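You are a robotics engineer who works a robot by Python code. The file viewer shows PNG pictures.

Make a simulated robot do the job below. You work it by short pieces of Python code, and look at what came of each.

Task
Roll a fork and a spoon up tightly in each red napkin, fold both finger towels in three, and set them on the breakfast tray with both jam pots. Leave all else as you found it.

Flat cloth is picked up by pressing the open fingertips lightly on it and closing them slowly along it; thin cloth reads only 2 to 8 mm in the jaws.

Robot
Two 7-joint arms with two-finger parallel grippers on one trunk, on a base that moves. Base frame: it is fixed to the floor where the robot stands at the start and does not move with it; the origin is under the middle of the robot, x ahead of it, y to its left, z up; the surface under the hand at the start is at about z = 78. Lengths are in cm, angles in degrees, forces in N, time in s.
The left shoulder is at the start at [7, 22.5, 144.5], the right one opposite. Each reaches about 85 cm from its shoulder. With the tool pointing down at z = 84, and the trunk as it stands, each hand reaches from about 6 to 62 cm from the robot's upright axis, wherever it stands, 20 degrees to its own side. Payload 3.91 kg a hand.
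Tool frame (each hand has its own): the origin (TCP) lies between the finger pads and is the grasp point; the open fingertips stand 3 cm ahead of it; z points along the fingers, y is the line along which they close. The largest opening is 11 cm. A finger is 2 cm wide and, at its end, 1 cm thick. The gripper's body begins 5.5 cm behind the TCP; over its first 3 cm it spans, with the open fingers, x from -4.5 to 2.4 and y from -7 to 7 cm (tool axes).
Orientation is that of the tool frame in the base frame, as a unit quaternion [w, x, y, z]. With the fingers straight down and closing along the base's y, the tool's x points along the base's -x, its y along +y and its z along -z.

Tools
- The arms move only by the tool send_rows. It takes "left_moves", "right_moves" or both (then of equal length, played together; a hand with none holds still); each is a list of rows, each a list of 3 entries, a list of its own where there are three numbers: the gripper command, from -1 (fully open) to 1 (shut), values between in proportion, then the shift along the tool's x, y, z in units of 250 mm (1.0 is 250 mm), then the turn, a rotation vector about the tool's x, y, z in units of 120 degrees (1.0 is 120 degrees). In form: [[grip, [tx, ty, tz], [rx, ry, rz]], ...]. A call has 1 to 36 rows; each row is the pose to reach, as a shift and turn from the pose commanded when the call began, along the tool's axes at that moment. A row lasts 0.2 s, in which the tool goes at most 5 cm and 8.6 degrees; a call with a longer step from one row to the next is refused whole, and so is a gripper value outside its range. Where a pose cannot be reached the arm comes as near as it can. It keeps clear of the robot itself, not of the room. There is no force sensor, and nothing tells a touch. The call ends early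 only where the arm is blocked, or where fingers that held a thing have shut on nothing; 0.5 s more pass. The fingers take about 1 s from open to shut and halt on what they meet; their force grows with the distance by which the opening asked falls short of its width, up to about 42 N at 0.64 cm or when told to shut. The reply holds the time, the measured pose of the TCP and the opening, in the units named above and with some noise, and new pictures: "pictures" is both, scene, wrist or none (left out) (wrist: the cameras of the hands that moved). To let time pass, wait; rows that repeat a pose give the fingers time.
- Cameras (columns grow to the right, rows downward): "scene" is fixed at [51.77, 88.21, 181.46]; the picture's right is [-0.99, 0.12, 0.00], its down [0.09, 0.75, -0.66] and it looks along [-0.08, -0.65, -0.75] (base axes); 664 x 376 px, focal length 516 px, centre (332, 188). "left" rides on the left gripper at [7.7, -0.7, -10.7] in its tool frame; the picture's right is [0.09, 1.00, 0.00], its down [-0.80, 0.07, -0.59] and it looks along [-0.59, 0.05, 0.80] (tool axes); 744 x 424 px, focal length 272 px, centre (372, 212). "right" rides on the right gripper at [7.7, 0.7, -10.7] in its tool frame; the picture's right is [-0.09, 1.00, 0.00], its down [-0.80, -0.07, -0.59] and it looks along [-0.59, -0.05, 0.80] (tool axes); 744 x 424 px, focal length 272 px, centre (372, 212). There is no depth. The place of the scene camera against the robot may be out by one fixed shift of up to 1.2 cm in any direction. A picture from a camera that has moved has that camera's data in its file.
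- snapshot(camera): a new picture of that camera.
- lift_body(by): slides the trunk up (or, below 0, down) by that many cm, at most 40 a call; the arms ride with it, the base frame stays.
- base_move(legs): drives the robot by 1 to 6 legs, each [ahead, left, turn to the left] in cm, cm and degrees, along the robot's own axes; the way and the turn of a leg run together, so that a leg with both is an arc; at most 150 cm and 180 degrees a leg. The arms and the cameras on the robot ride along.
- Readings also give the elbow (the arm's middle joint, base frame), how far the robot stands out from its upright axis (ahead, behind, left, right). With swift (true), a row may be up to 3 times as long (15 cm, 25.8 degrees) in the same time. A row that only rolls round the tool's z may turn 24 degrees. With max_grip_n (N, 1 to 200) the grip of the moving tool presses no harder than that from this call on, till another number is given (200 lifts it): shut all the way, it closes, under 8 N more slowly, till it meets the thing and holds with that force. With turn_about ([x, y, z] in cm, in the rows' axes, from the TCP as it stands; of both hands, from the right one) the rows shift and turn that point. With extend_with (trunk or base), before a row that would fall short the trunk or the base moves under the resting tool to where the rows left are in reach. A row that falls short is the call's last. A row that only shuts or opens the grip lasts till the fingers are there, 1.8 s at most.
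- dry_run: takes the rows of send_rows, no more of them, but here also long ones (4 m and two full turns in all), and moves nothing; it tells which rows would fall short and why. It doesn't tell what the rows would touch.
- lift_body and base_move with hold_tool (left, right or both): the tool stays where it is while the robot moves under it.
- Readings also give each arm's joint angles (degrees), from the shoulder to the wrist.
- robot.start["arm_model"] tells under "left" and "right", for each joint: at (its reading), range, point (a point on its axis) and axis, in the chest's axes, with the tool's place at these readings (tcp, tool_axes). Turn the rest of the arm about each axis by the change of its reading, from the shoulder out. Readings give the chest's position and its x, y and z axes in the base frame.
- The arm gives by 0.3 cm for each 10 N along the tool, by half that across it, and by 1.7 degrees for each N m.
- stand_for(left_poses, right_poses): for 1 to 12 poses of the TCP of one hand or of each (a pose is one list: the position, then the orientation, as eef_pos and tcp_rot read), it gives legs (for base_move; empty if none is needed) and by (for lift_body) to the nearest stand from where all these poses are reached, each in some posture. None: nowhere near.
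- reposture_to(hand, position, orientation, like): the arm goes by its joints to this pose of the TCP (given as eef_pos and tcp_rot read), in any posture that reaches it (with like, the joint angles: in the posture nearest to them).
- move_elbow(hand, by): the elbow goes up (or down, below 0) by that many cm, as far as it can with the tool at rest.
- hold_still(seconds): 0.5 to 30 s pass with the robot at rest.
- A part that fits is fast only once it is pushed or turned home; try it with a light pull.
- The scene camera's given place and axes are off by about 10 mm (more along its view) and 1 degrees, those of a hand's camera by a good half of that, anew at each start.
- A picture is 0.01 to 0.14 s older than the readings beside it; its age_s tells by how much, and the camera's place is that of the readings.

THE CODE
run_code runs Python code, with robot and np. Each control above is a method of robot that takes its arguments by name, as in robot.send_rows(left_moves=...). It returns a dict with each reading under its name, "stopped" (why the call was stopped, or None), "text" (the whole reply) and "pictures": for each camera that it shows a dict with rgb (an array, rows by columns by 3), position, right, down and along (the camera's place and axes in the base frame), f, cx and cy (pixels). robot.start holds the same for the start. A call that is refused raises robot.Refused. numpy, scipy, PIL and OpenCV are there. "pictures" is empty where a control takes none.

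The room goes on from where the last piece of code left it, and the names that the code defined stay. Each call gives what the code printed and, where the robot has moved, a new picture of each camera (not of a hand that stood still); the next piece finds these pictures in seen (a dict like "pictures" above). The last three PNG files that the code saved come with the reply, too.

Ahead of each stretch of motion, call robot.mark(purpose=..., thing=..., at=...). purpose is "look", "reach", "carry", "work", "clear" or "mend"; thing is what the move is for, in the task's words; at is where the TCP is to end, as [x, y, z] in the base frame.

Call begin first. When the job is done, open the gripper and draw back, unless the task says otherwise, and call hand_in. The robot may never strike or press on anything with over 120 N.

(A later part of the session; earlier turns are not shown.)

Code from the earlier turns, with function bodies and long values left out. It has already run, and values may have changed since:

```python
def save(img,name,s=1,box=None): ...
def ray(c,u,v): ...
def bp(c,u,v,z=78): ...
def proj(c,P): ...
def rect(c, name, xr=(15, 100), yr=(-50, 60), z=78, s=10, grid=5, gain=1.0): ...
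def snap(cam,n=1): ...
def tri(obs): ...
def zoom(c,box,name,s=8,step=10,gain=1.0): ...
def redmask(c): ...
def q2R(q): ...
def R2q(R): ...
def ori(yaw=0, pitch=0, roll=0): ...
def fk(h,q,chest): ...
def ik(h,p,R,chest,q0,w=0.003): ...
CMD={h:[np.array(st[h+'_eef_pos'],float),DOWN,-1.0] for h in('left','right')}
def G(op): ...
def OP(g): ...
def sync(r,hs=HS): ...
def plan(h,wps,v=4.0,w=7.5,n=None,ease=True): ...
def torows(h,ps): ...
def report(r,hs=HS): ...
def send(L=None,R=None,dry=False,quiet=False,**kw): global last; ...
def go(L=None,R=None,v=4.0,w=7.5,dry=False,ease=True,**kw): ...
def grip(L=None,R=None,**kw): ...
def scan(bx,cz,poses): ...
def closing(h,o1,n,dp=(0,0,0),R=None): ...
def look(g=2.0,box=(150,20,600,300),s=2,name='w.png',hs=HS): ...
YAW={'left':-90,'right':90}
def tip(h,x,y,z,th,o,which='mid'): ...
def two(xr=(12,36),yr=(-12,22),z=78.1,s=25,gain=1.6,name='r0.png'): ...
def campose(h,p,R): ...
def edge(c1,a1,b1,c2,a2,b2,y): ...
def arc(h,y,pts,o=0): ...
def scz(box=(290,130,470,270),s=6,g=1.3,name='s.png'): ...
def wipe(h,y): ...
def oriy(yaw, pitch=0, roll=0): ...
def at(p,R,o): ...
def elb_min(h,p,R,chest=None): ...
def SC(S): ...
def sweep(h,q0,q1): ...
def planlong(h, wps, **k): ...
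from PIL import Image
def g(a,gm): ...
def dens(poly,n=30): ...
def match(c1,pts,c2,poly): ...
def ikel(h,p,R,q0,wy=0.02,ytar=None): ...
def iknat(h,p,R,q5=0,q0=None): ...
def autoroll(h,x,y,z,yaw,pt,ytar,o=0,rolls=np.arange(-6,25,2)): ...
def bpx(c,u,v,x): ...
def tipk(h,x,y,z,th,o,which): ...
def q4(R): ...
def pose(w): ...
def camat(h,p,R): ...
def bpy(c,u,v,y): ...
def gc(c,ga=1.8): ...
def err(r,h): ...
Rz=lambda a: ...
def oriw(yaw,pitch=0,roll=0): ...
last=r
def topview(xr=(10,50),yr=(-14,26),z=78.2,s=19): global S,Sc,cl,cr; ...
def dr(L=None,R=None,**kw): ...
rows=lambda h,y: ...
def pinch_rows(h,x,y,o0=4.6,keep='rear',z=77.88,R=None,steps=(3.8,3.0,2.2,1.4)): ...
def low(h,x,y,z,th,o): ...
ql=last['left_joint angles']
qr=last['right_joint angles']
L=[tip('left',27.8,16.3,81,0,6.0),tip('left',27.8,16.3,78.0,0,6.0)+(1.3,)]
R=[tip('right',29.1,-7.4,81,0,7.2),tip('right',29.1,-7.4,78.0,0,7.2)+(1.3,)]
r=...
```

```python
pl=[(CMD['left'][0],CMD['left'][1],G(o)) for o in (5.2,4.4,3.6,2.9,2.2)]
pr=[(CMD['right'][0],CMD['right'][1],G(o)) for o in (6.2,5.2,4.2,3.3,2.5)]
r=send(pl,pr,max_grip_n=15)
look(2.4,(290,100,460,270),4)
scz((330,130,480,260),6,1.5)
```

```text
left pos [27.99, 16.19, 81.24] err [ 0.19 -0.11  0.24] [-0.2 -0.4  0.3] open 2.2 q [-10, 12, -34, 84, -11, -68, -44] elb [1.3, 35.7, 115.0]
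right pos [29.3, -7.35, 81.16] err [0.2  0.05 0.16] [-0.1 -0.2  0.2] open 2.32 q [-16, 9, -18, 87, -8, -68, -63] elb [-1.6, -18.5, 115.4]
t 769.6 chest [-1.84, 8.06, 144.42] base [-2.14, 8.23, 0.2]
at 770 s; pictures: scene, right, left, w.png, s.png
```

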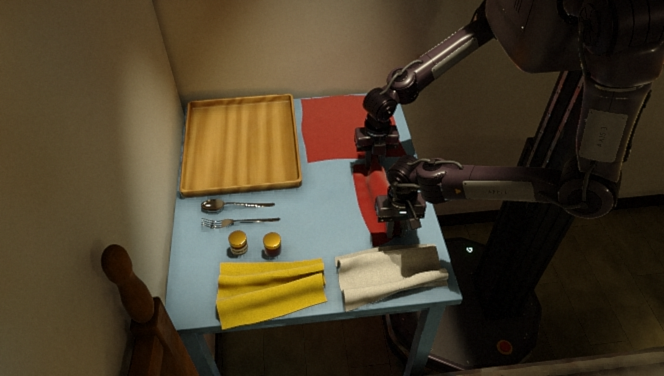

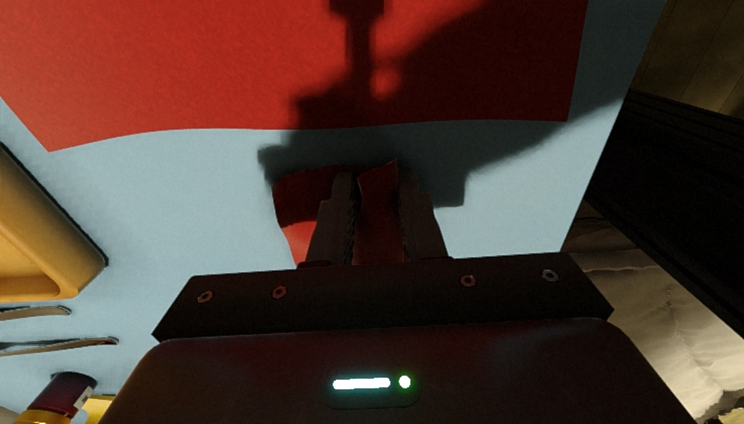

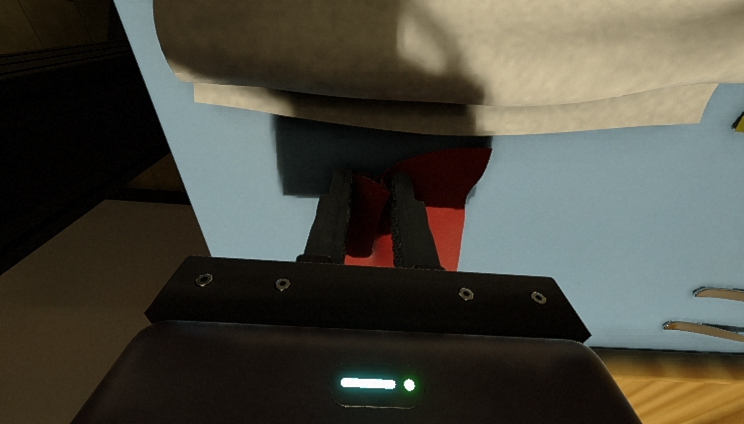

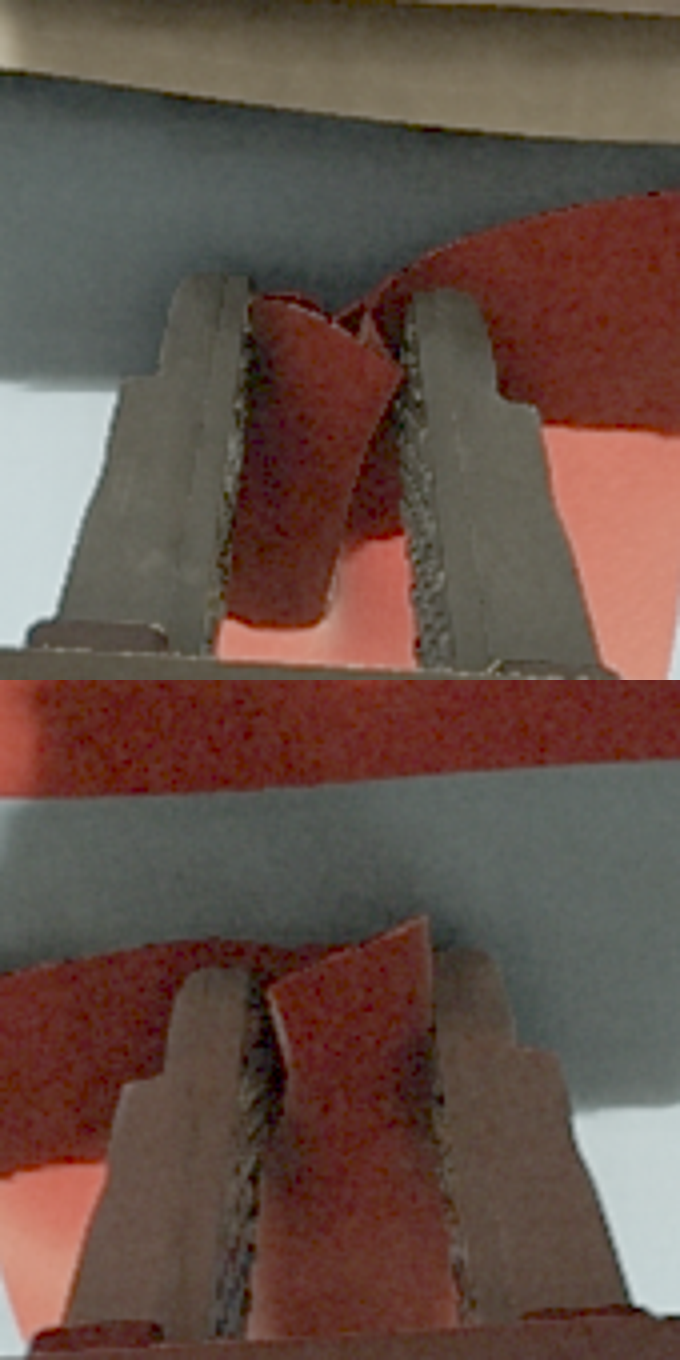

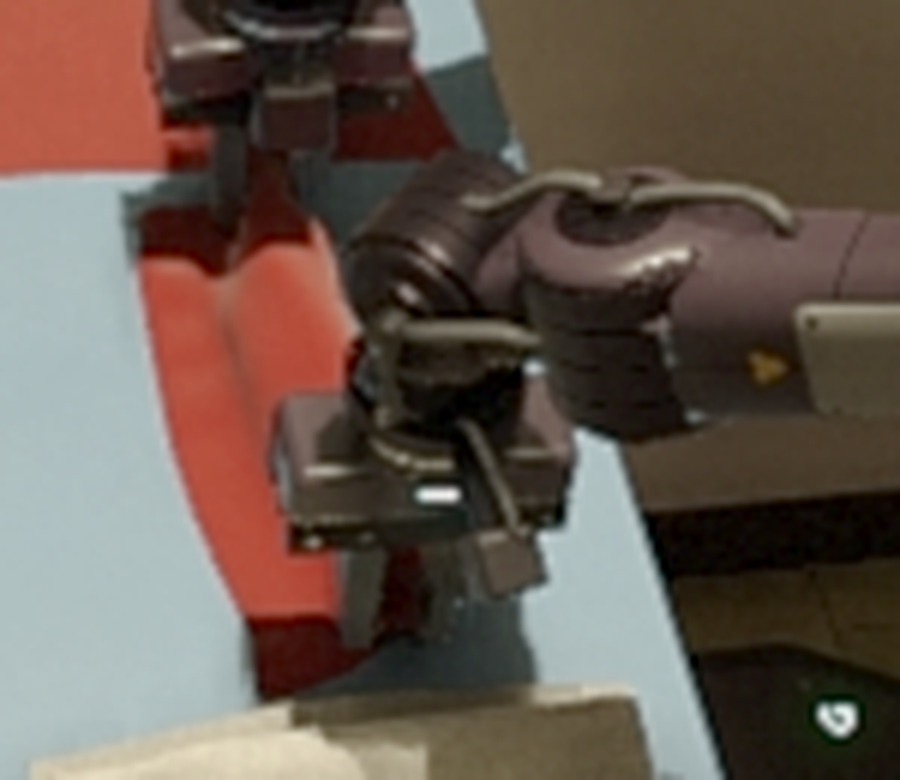

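```python
r=grip(L=0,R=0,max_grip_n=15)
look(2.4,(290,100,460,270),4)
scz((330,130,480,260),6,1.5)
```

```text
left pos [27.95, 16.12, 81.31] err [ 0.15 -0.18  0.31] [-0.3 -0.2  0.2] open 0.47 q [-10, 12, -34, 84, -11, -68, -44] elb [1.3, 35.6, 115.0]
right pos [29.24, -7.31, 81.19] err [0.14 0.09 0.19] [ 0.3 -0.6 -0.2] open 0.86 q [-17, 9, -17, 87, -8, -67, -63] elb [-1.7, -18.5, 115.4]
t 772.4 chest [-1.87, 8.07, 144.42] base [-2.15, 8.23, 0.2]
at 773 s; pictures: scene, right, left, w.png, s.png
```

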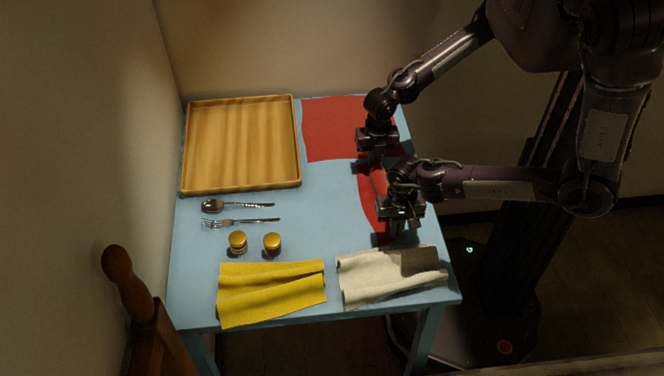

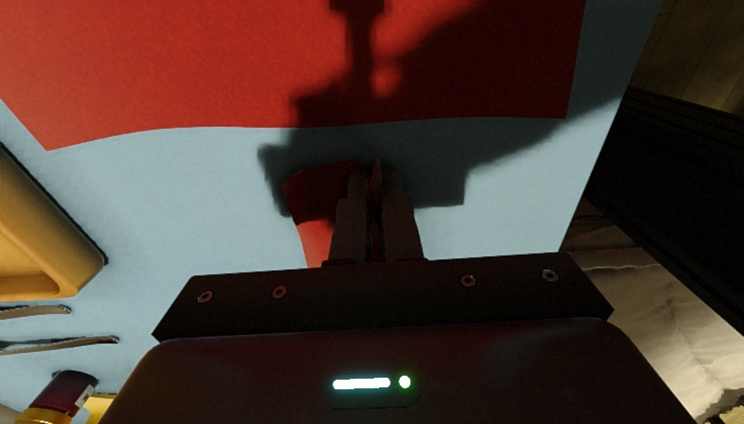

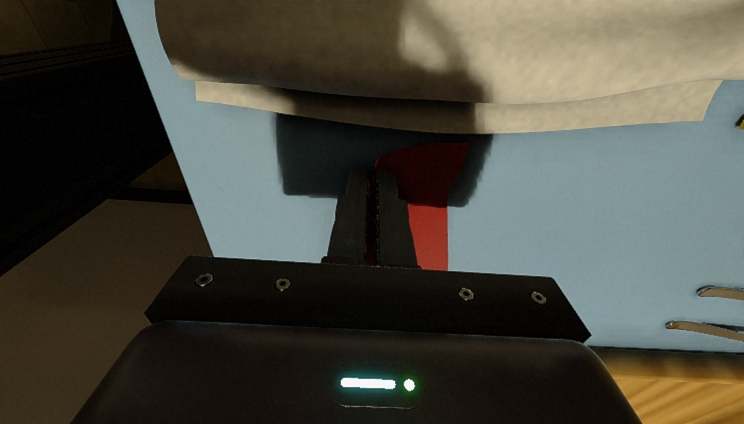

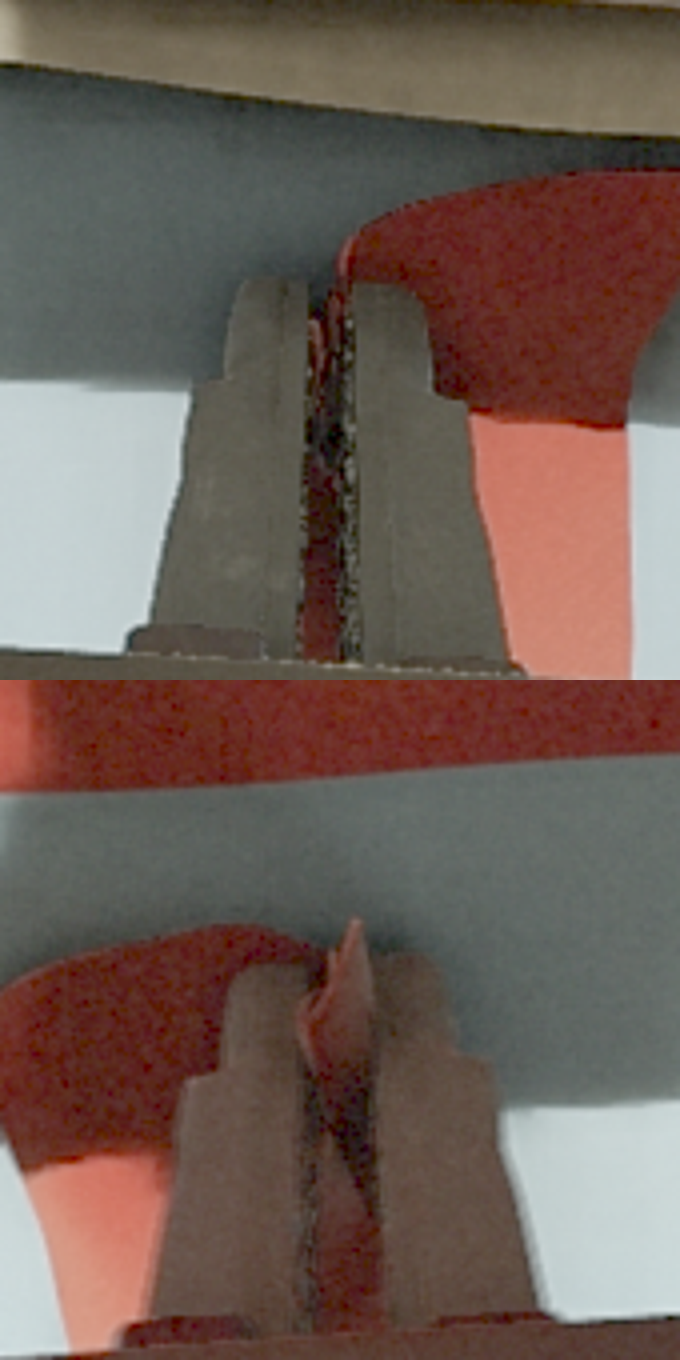

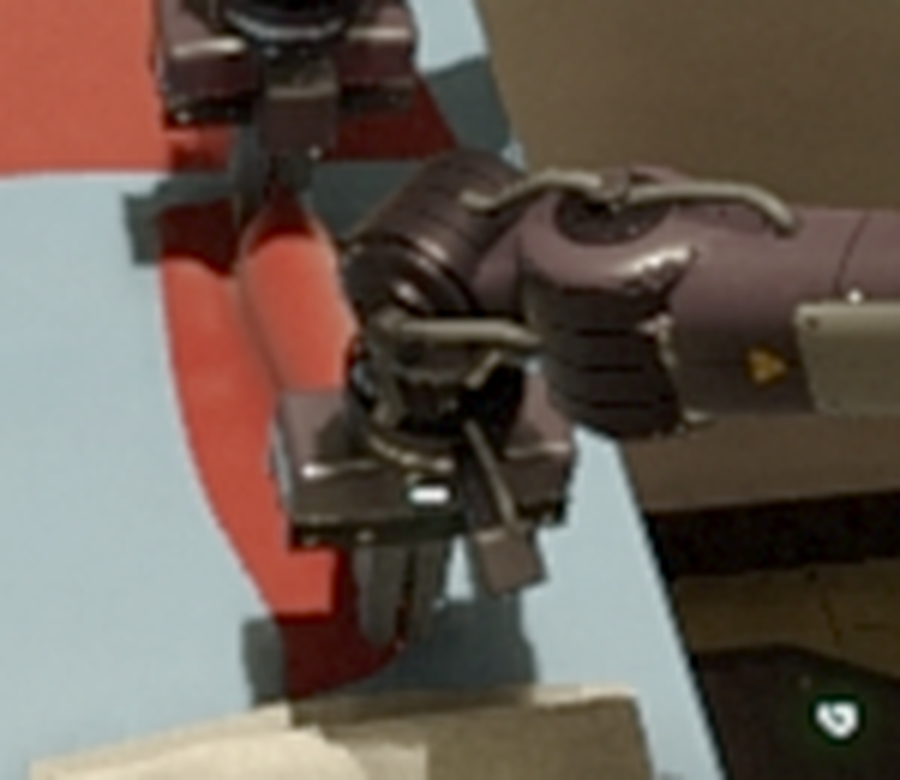

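```python
robot.mark(purpose='carry',thing='rolled napkin',at=[29,16,87])
L=[tip('left',28.0,16.05,80,0,0),tip('left',28.6,16.0,84,0,0)]
R=[tip('right',29.2,-7.25,80,0,0),tip('right',29.4,-7.25,84,0,0)]
r=go(L=L,R=R,v=1.2)
look(2.4,(250,60,500,300),3)
scz((330,130,480,260),6,1.5)
```

```text
left pos [28.62, 15.95, 87.06] err [ 0.02 -0.05  0.06] [-0.2  0.1  0.1] open 0.41 q [-13, 11, -30, 96, -14, -78, -44] elb [-0.3, 35.39, 115.2]
right pos [29.46, -7.32, 87.01] err [ 0.06 -0.07  0.01] [ 0.1 -0.2 -0.2] open 0.5 q [-21, 8, -15, 99, -11, -77, -62] elb [-3.6, -18.3, 115.9]
t 774.6 chest [-1.78, 8.03, 144.41] base [-2.14, 8.23, 0.2]
at 776 s; pictures: scene, right, left, w.png, s.png
```

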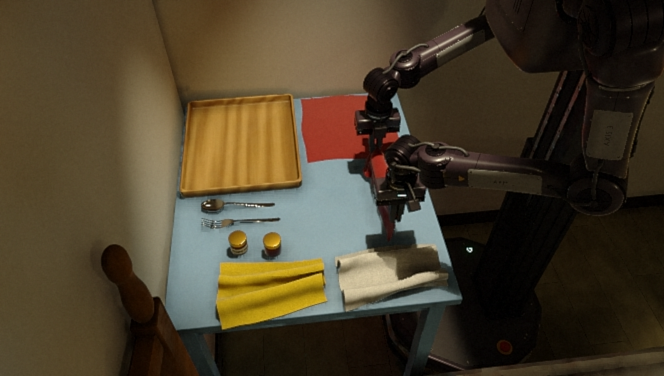

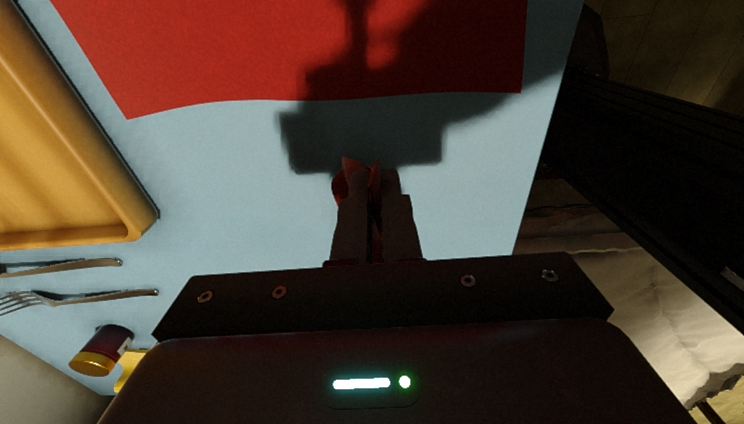

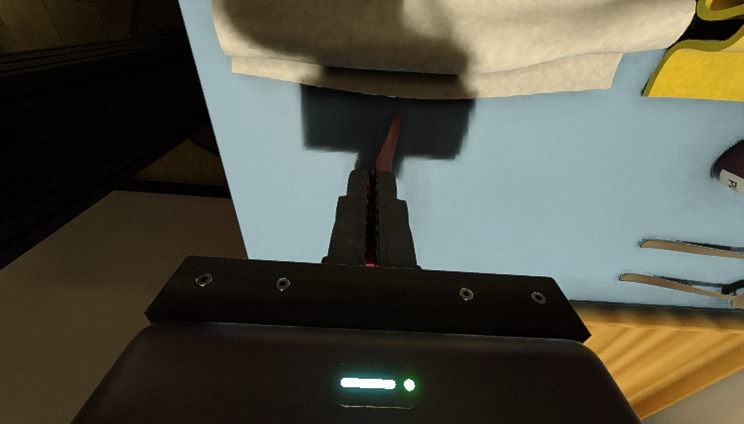

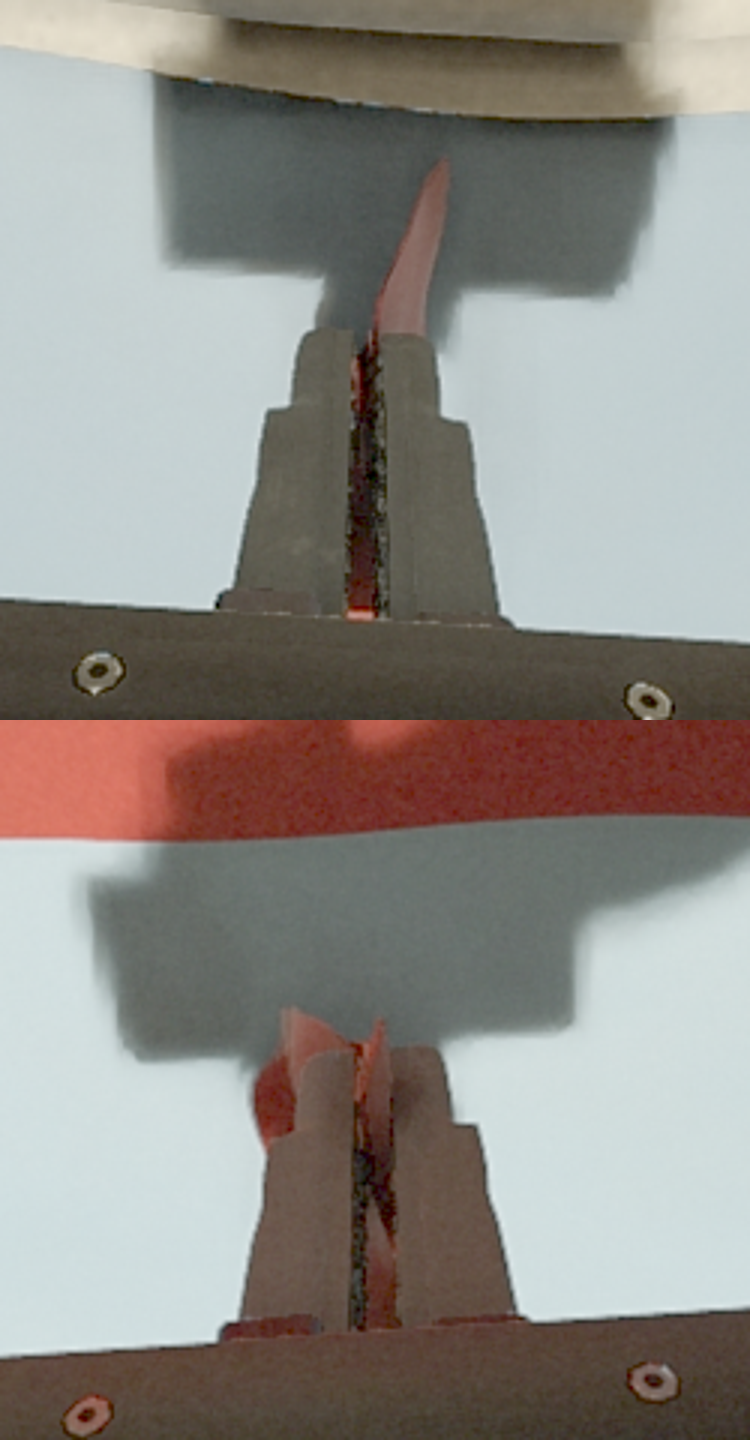

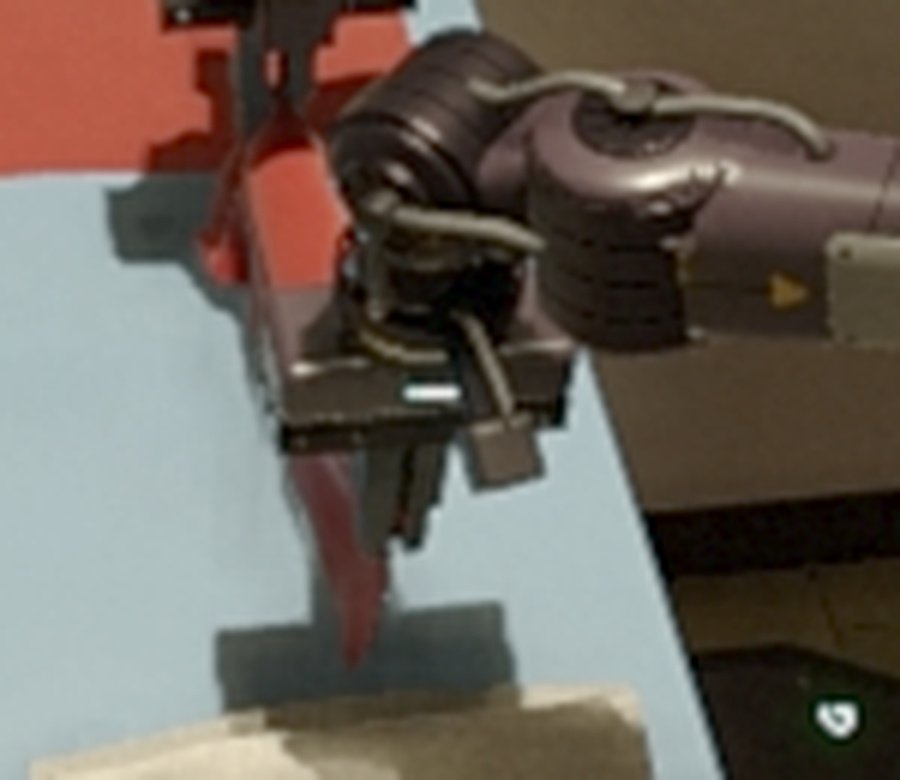

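```python
robot.mark(purpose='carry',thing='rolled napkin',at=[47,6.8,90])
L=[tip('left',33,16.0,87,0,0)]; R=[tip('right',33.3,-7.25,87,0,0)]
r=go(L=L,R=R,v=2,quiet=True)
r=robot.base_move(legs=[[4,-7.0,0],[10.1,-2.2,-0.2]]); last=r
print(r['text']); sync(r)
```

```text
time: 779.3
left_eef_pos: [47.21, 6.57, 90.03]
left_tcp_rot: [-0.001, 0.708, 0.706, -0.002]
left_opening: 0.41
left_joint angles: [-9.4, 6.2, -24.8, 95.6, -17.8, -84.1, -47.0]
left_elbow: [16.0, 23.8, 114.6]
right_eef_pos: [47.47, -16.62, 89.96]
right_tcp_rot: [0.002, -0.705, 0.709, -0.001]
right_opening: 0.5
right_joint angles: [-15.6, 5.0, -11.7, 99.9, -13.3, -83.1, -63.9]
right_elbow: [12.9, -25.9, 115.1]
trunk travel left (down, up): [-93.9, 0.1]
robot x, y, heading: [12.09, -1.2, -0.1]
stands out: [41.0, 26.0, 31.0, 30.0]
chest position: [12.51, -1.21, 144.41]
chest axes: [[1.0, 0.0005, -0.0029], [-0.0005, 1.0, 0.0003], [0.0029, -0.0003, 1.0]]
at 779 s; pictures: scene, right, left
```

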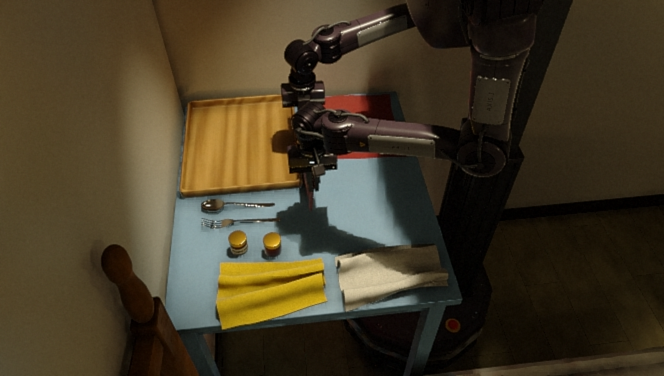

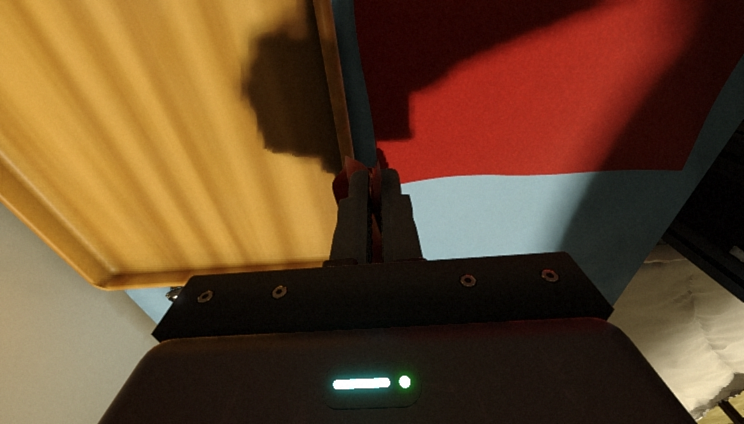

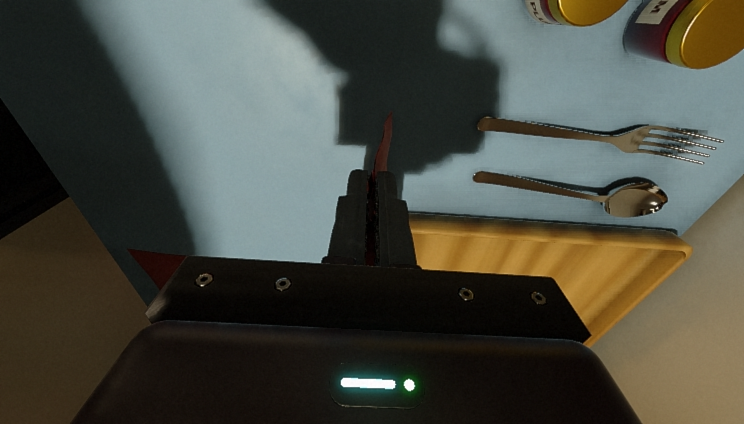

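```python
cr=snap('right',3); cl=snap('left',3); S=snap('scene',4); Sc=SC(S)
a=rect(gc(cr),None,(44,86),(-44,4),80.3,15,2); b=rect(gc(cl),None,(44,86),(-44,4),80.3,15,2)
Image.fromarray(np.hstack([a,b])).save('r.png'); rect(gc(Sc,1.3),'s.png',(44,86),(-44,4),80.3,15,2)
def TP(h,x,y,z,pit=0,rol=0,o=None,s=None,yaw=None):
    R=ori(YAW[h] if yaw is None else yaw,pit,rol); w=(at((x,y,z),R,0)[0],R,o)
    return w+((s,) if s else ())
L=[TP('left',47,-6.4,86,0,-10),TP('left',52,-6.4,82.3,-3,-12),TP('left',60,-6.4,79.2,-8,-12)]
R=[TP('right',47.2,-29.6,86,0,-8),TP('right',52.2,-29.6,82.3,-3,-8),TP('right',60.2,-29.6,79.2,-8,-8)]
dr(L=L,R=R)
```

```text
OK
at 779 s; pictures: scene, r.png, s.png
```

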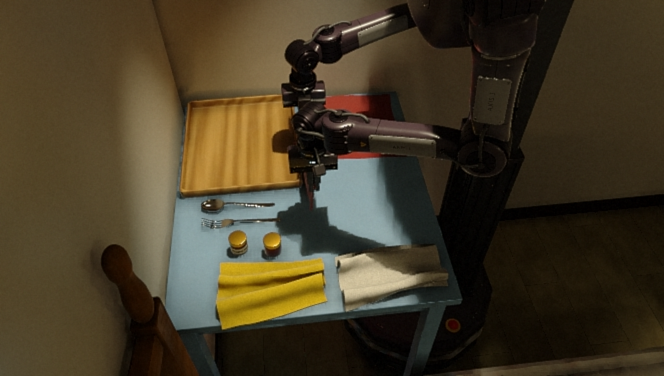

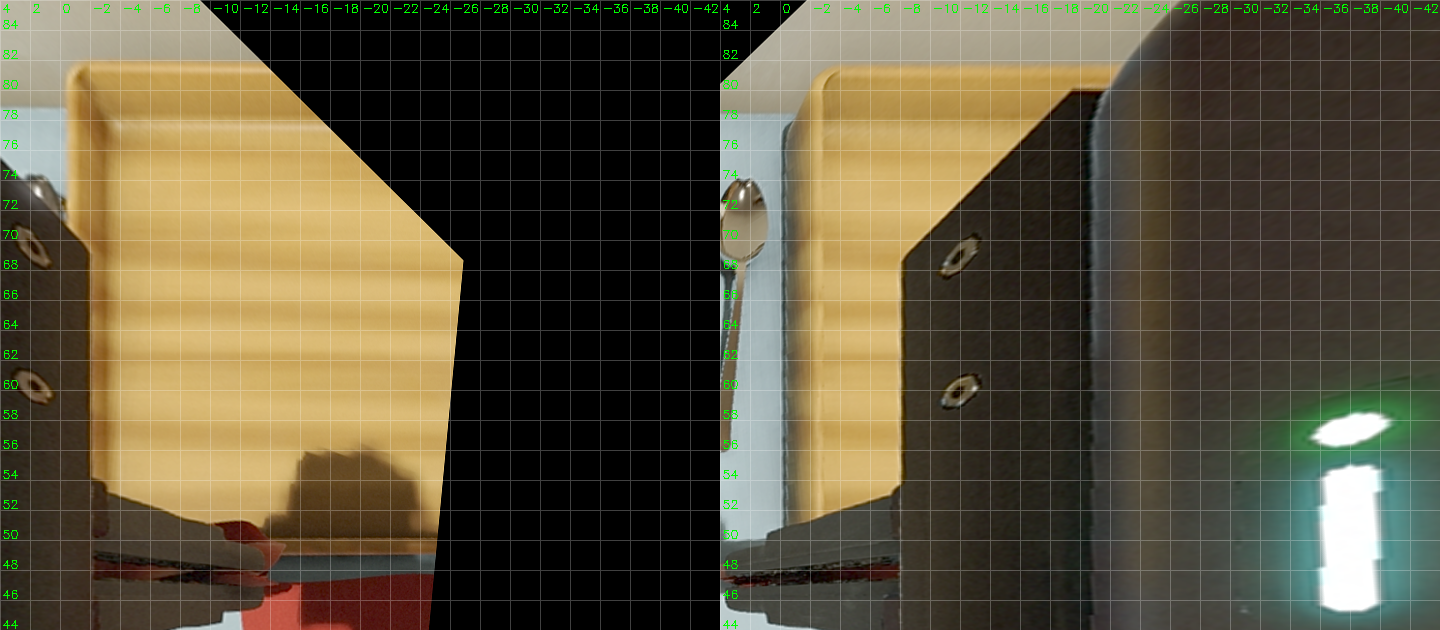

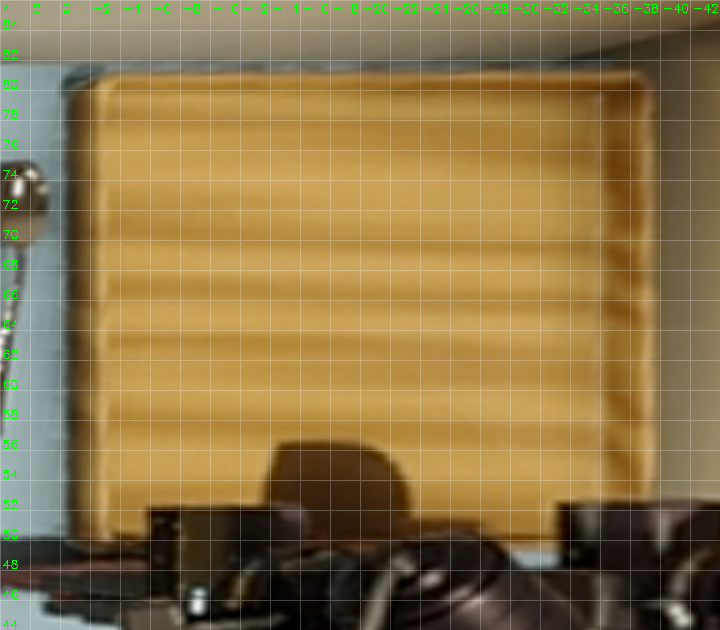

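```python
robot.mark(purpose='carry',thing='rolled napkin',at=[58.4,-6,82])
L=[TP('left',46,-2,87,0,-6),TP('left',46,-6.2,85.3,0,-10),TP('left',47.5,-6.2,83,-1,-10,s=2),TP('left',50.5,-6.2,82.4,-3,-10,s=1.6),TP('left',54,-6.2,82.2,-5,-10,s=1.6)]
R=[TP('right',46.2,-25.2,87,0,-4),TP('right',46.2,-29.4,85.3,0,-7),TP('right',47.7,-29.4,83.2,-1,-7,s=2),TP('right',50.7,-29.4,82.6,-3,-7,s=1.6),TP('right',54.2,-29.4,82.4,-5,-7,s=1.6)]
if dr(L=L,R=R):
    r=go(L=L[:2],R=R[:2],v=2.5); print(r['right_elbow'])
look(2.2,(200,20,600,300),2.5)
scz((230,90,380,220),6,1.5)
```

```text
OK 
left pos [45.98, -5.71, 88.31] err [-0.02 -0.03  0.06] [-0.1 -0.1 -0.1] open 0.41 q [-5, -2, -34, 84, -15, -75, -42] elb [18.0, 19.2, 114.5]
right pos [46.12, -29.05, 88.31] err [-0.08 -0.02  0.03] [-0.1  0.  -0. ] open 0.5 q [-19, 11, 0, 99, -18, -79, -69] elb [11.3, -29.4, 116.0]
t 781.4 chest [12.35, -1.27, 144.42] base [12.07, -1.19, -0.1]
[11.3, -29.4, 116.0]
at 782 s; pictures: scene, right, left, w.png, s.png
```

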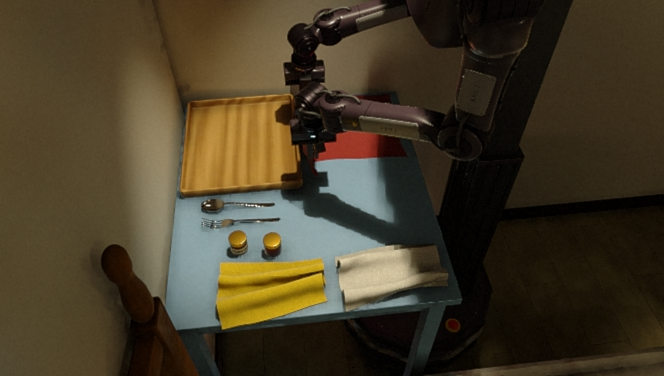

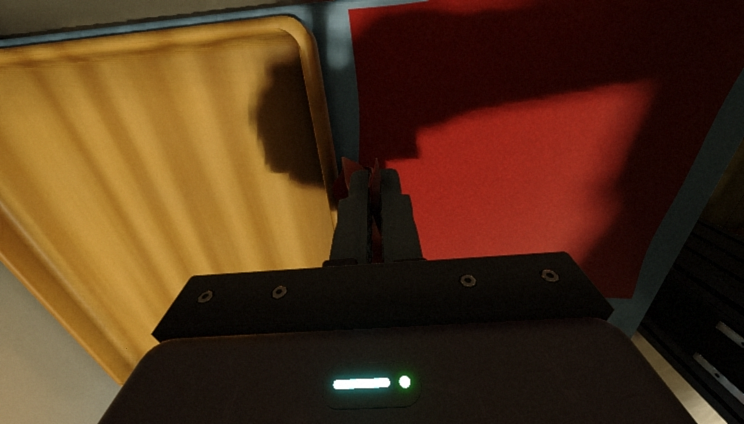

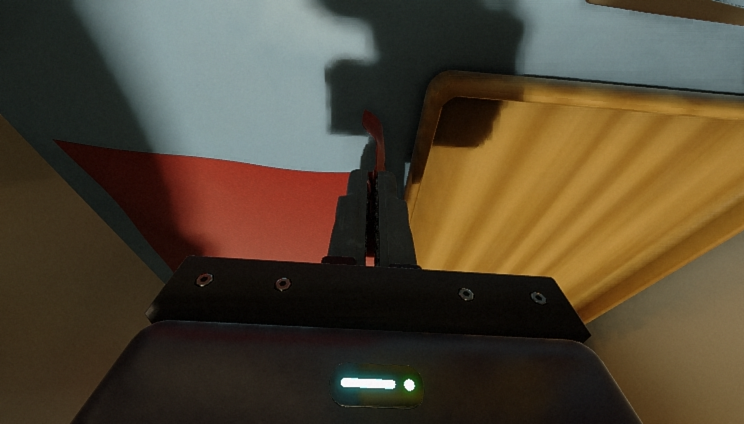

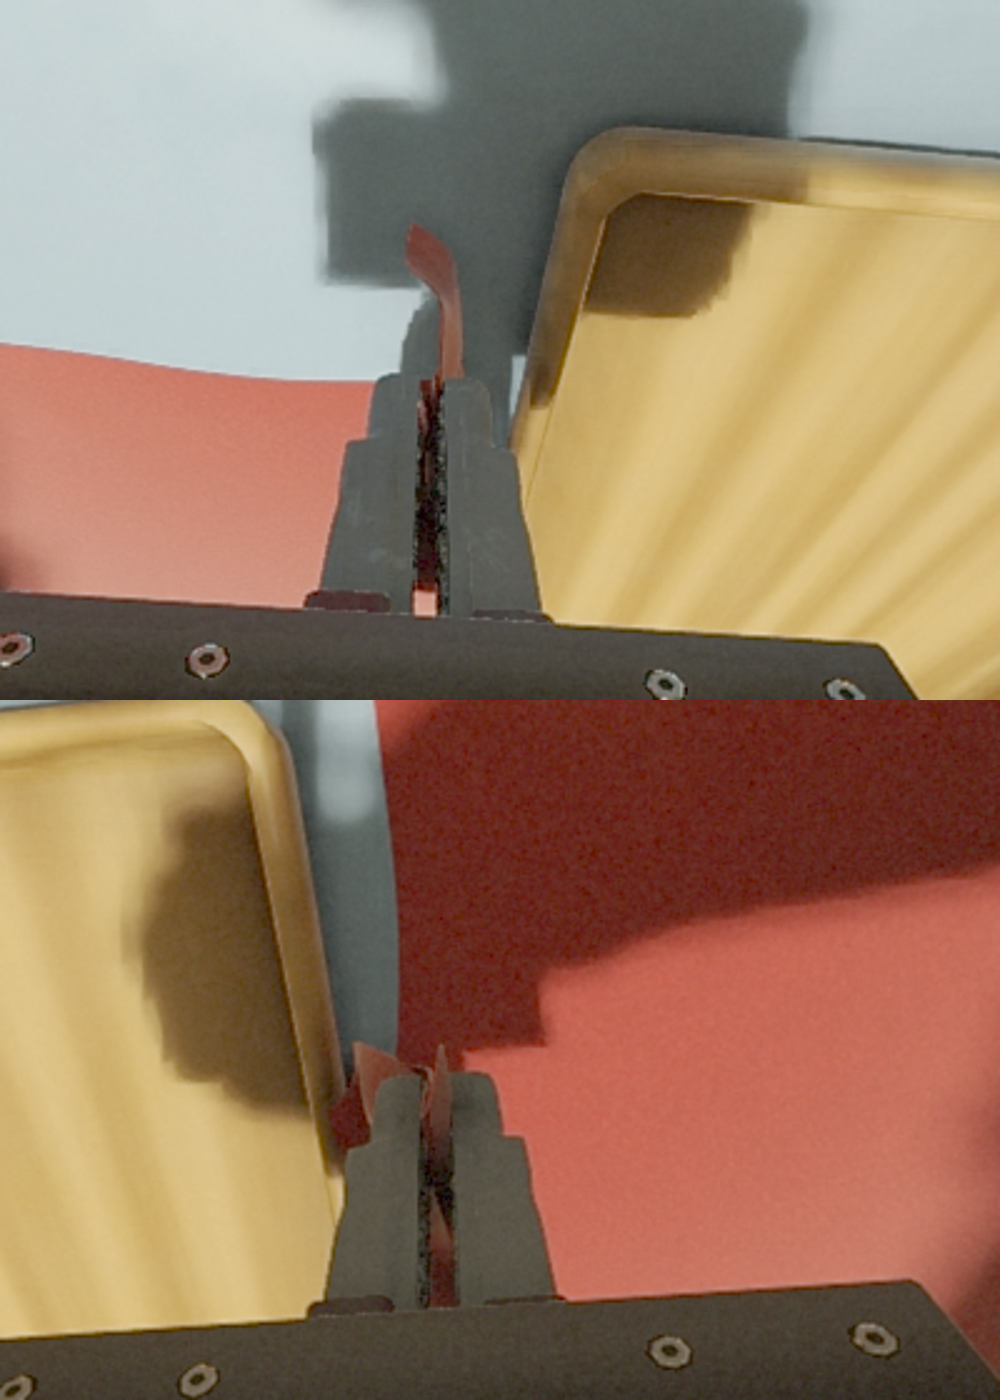

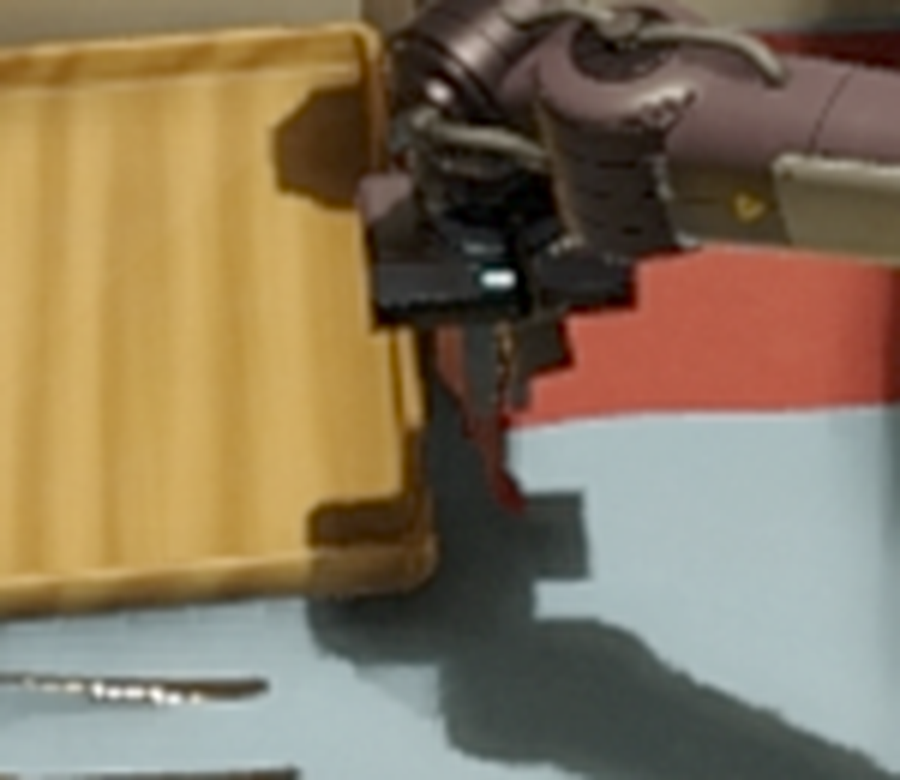

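```python
r=go(L=L[2:],R=R[2:],v=1.6); print(r['right_elbow'])
look(2.2,(200,20,600,300),2.5)
scz((230,90,380,220),6,1.5)
```

```text
left pos [53.76, -5.77, 85.14] err [ 0.02 -0.09 -0.  ] [-0.1 -0.1 -0.1] open 0.41 q [7, -4, -33, 67, -13, -64, -44] elb [24.3, 17.9, 115.0]
right pos [53.9, -29.04, 85.45] err [-0.04 -0.    0.08] [-0.1  0.1  0. ] open 0.5 q [-6, 13, -5, 84, -15, -71, -68] elb [18.0, -30.4, 115.1]
t 784.4 chest [12.49, -1.32, 144.42] base [12.07, -1.19, -0.1]
[18.0, -30.4, 115.1]
at 784 s; pictures: scene, right, left, w.png, s.png
```

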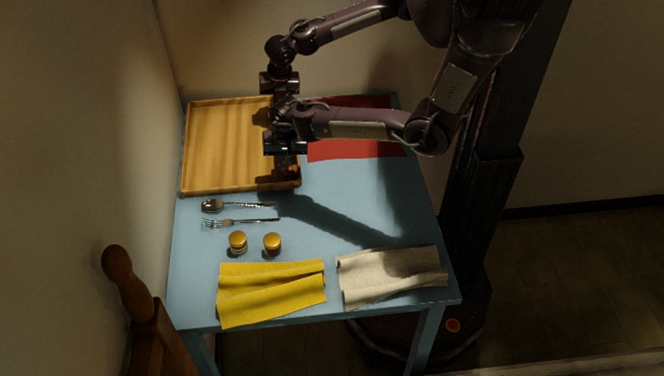

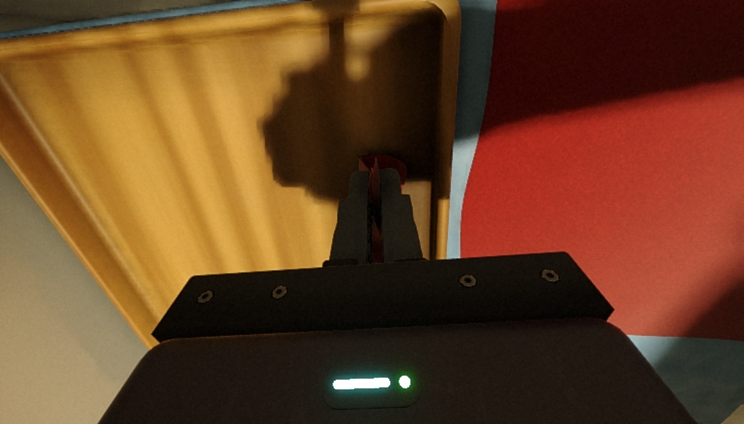

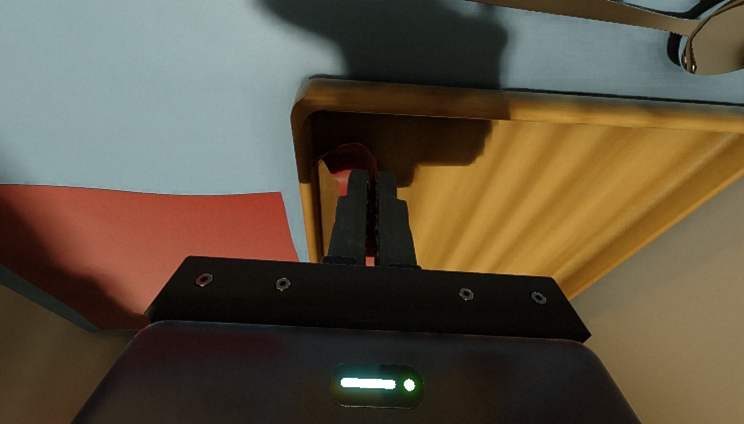

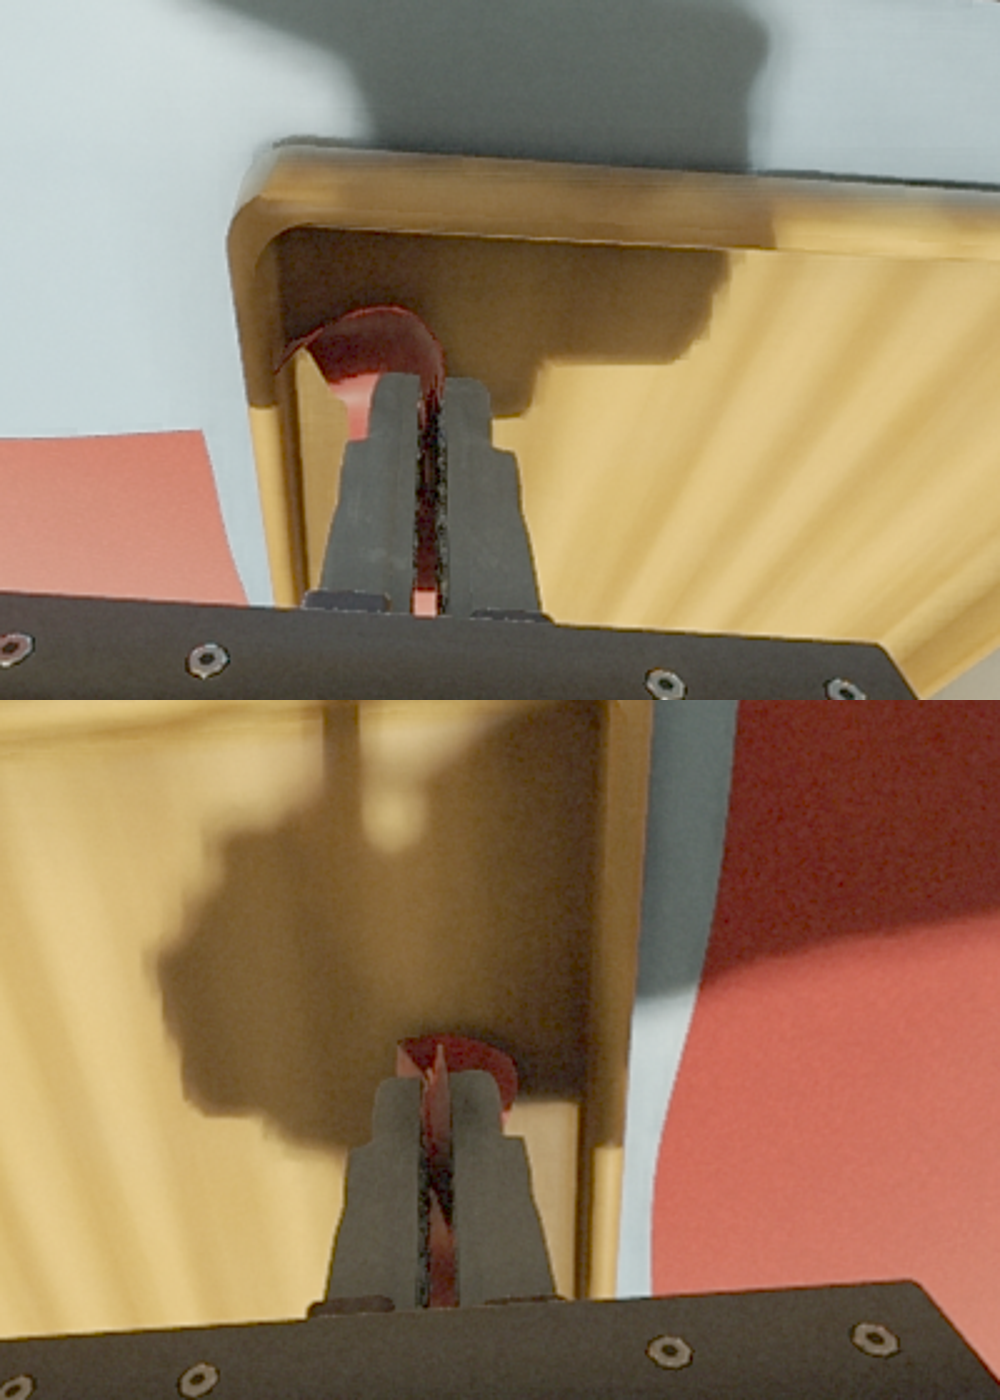

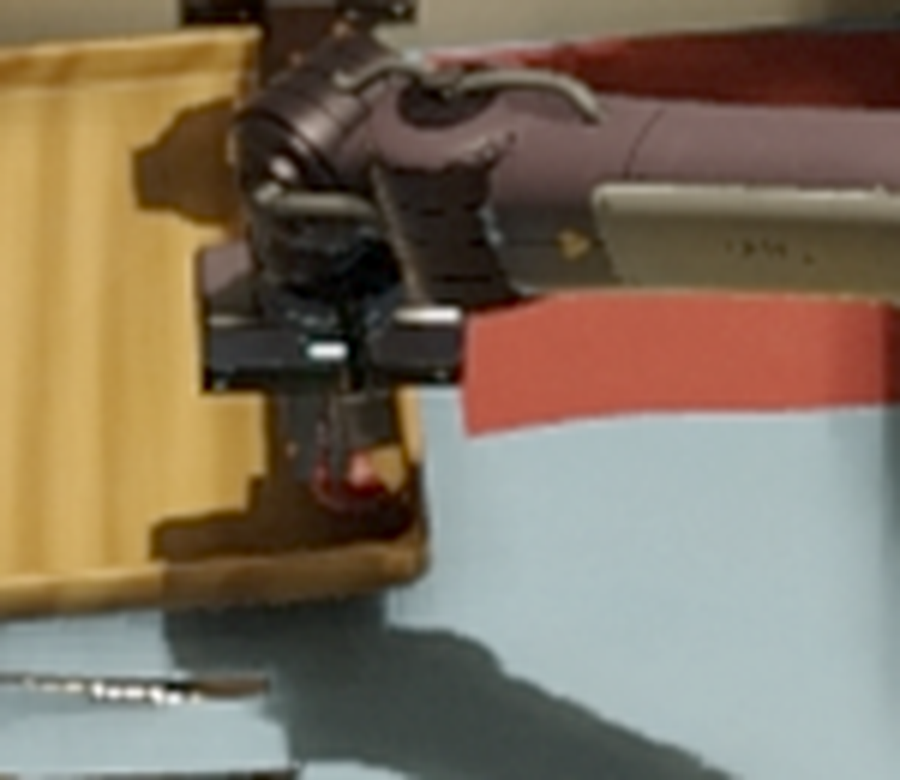

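```python
L=[TP('left',56.2,-6.2,80.9,-6,-10),TP('left',58,-6.2,79.6,-7,-9),TP('left',58.3,-6.2,79.05,-7,-9,s=0.7)]
R=[TP('right',56.3,-29.4,81.0,-5,-7),TP('right',58.1,-29.4,79.6,-5,-6),TP('right',58.4,-29.4,79.05,-5,-6,s=0.7)]
if dr(L=L,R=R):
    r=go(L=L,R=R,v=1.4); print(r['right_elbow'])
look(2.2,(250,80,500,280),3.5)
scz((230,90,380,220),6,1.5)
```

```text
OK 
left pos [57.9, -5.74, 82.08] err [-0.03 -0.01  0.09] [-0.1  0.   0. ] open 0.43 q [18, -7, -36, 49, -14, -55, -41] elb [29.6, 16.6, 116.7]
right pos [58.1, -28.98, 82.2] err [-0.04  0.11  0.18] [0.2 0.2 0.1] open 0.5 q [4, 12, -8, 67, -15, -65, -70] elb [23.41, -29.7, 115.3]
t 786.4 chest [12.47, -1.26, 144.43] base [12.07, -1.19, -0.1]
[23.41, -29.7, 115.3]
at 787 s; pictures: scene, right, left, w.png, s.png
```

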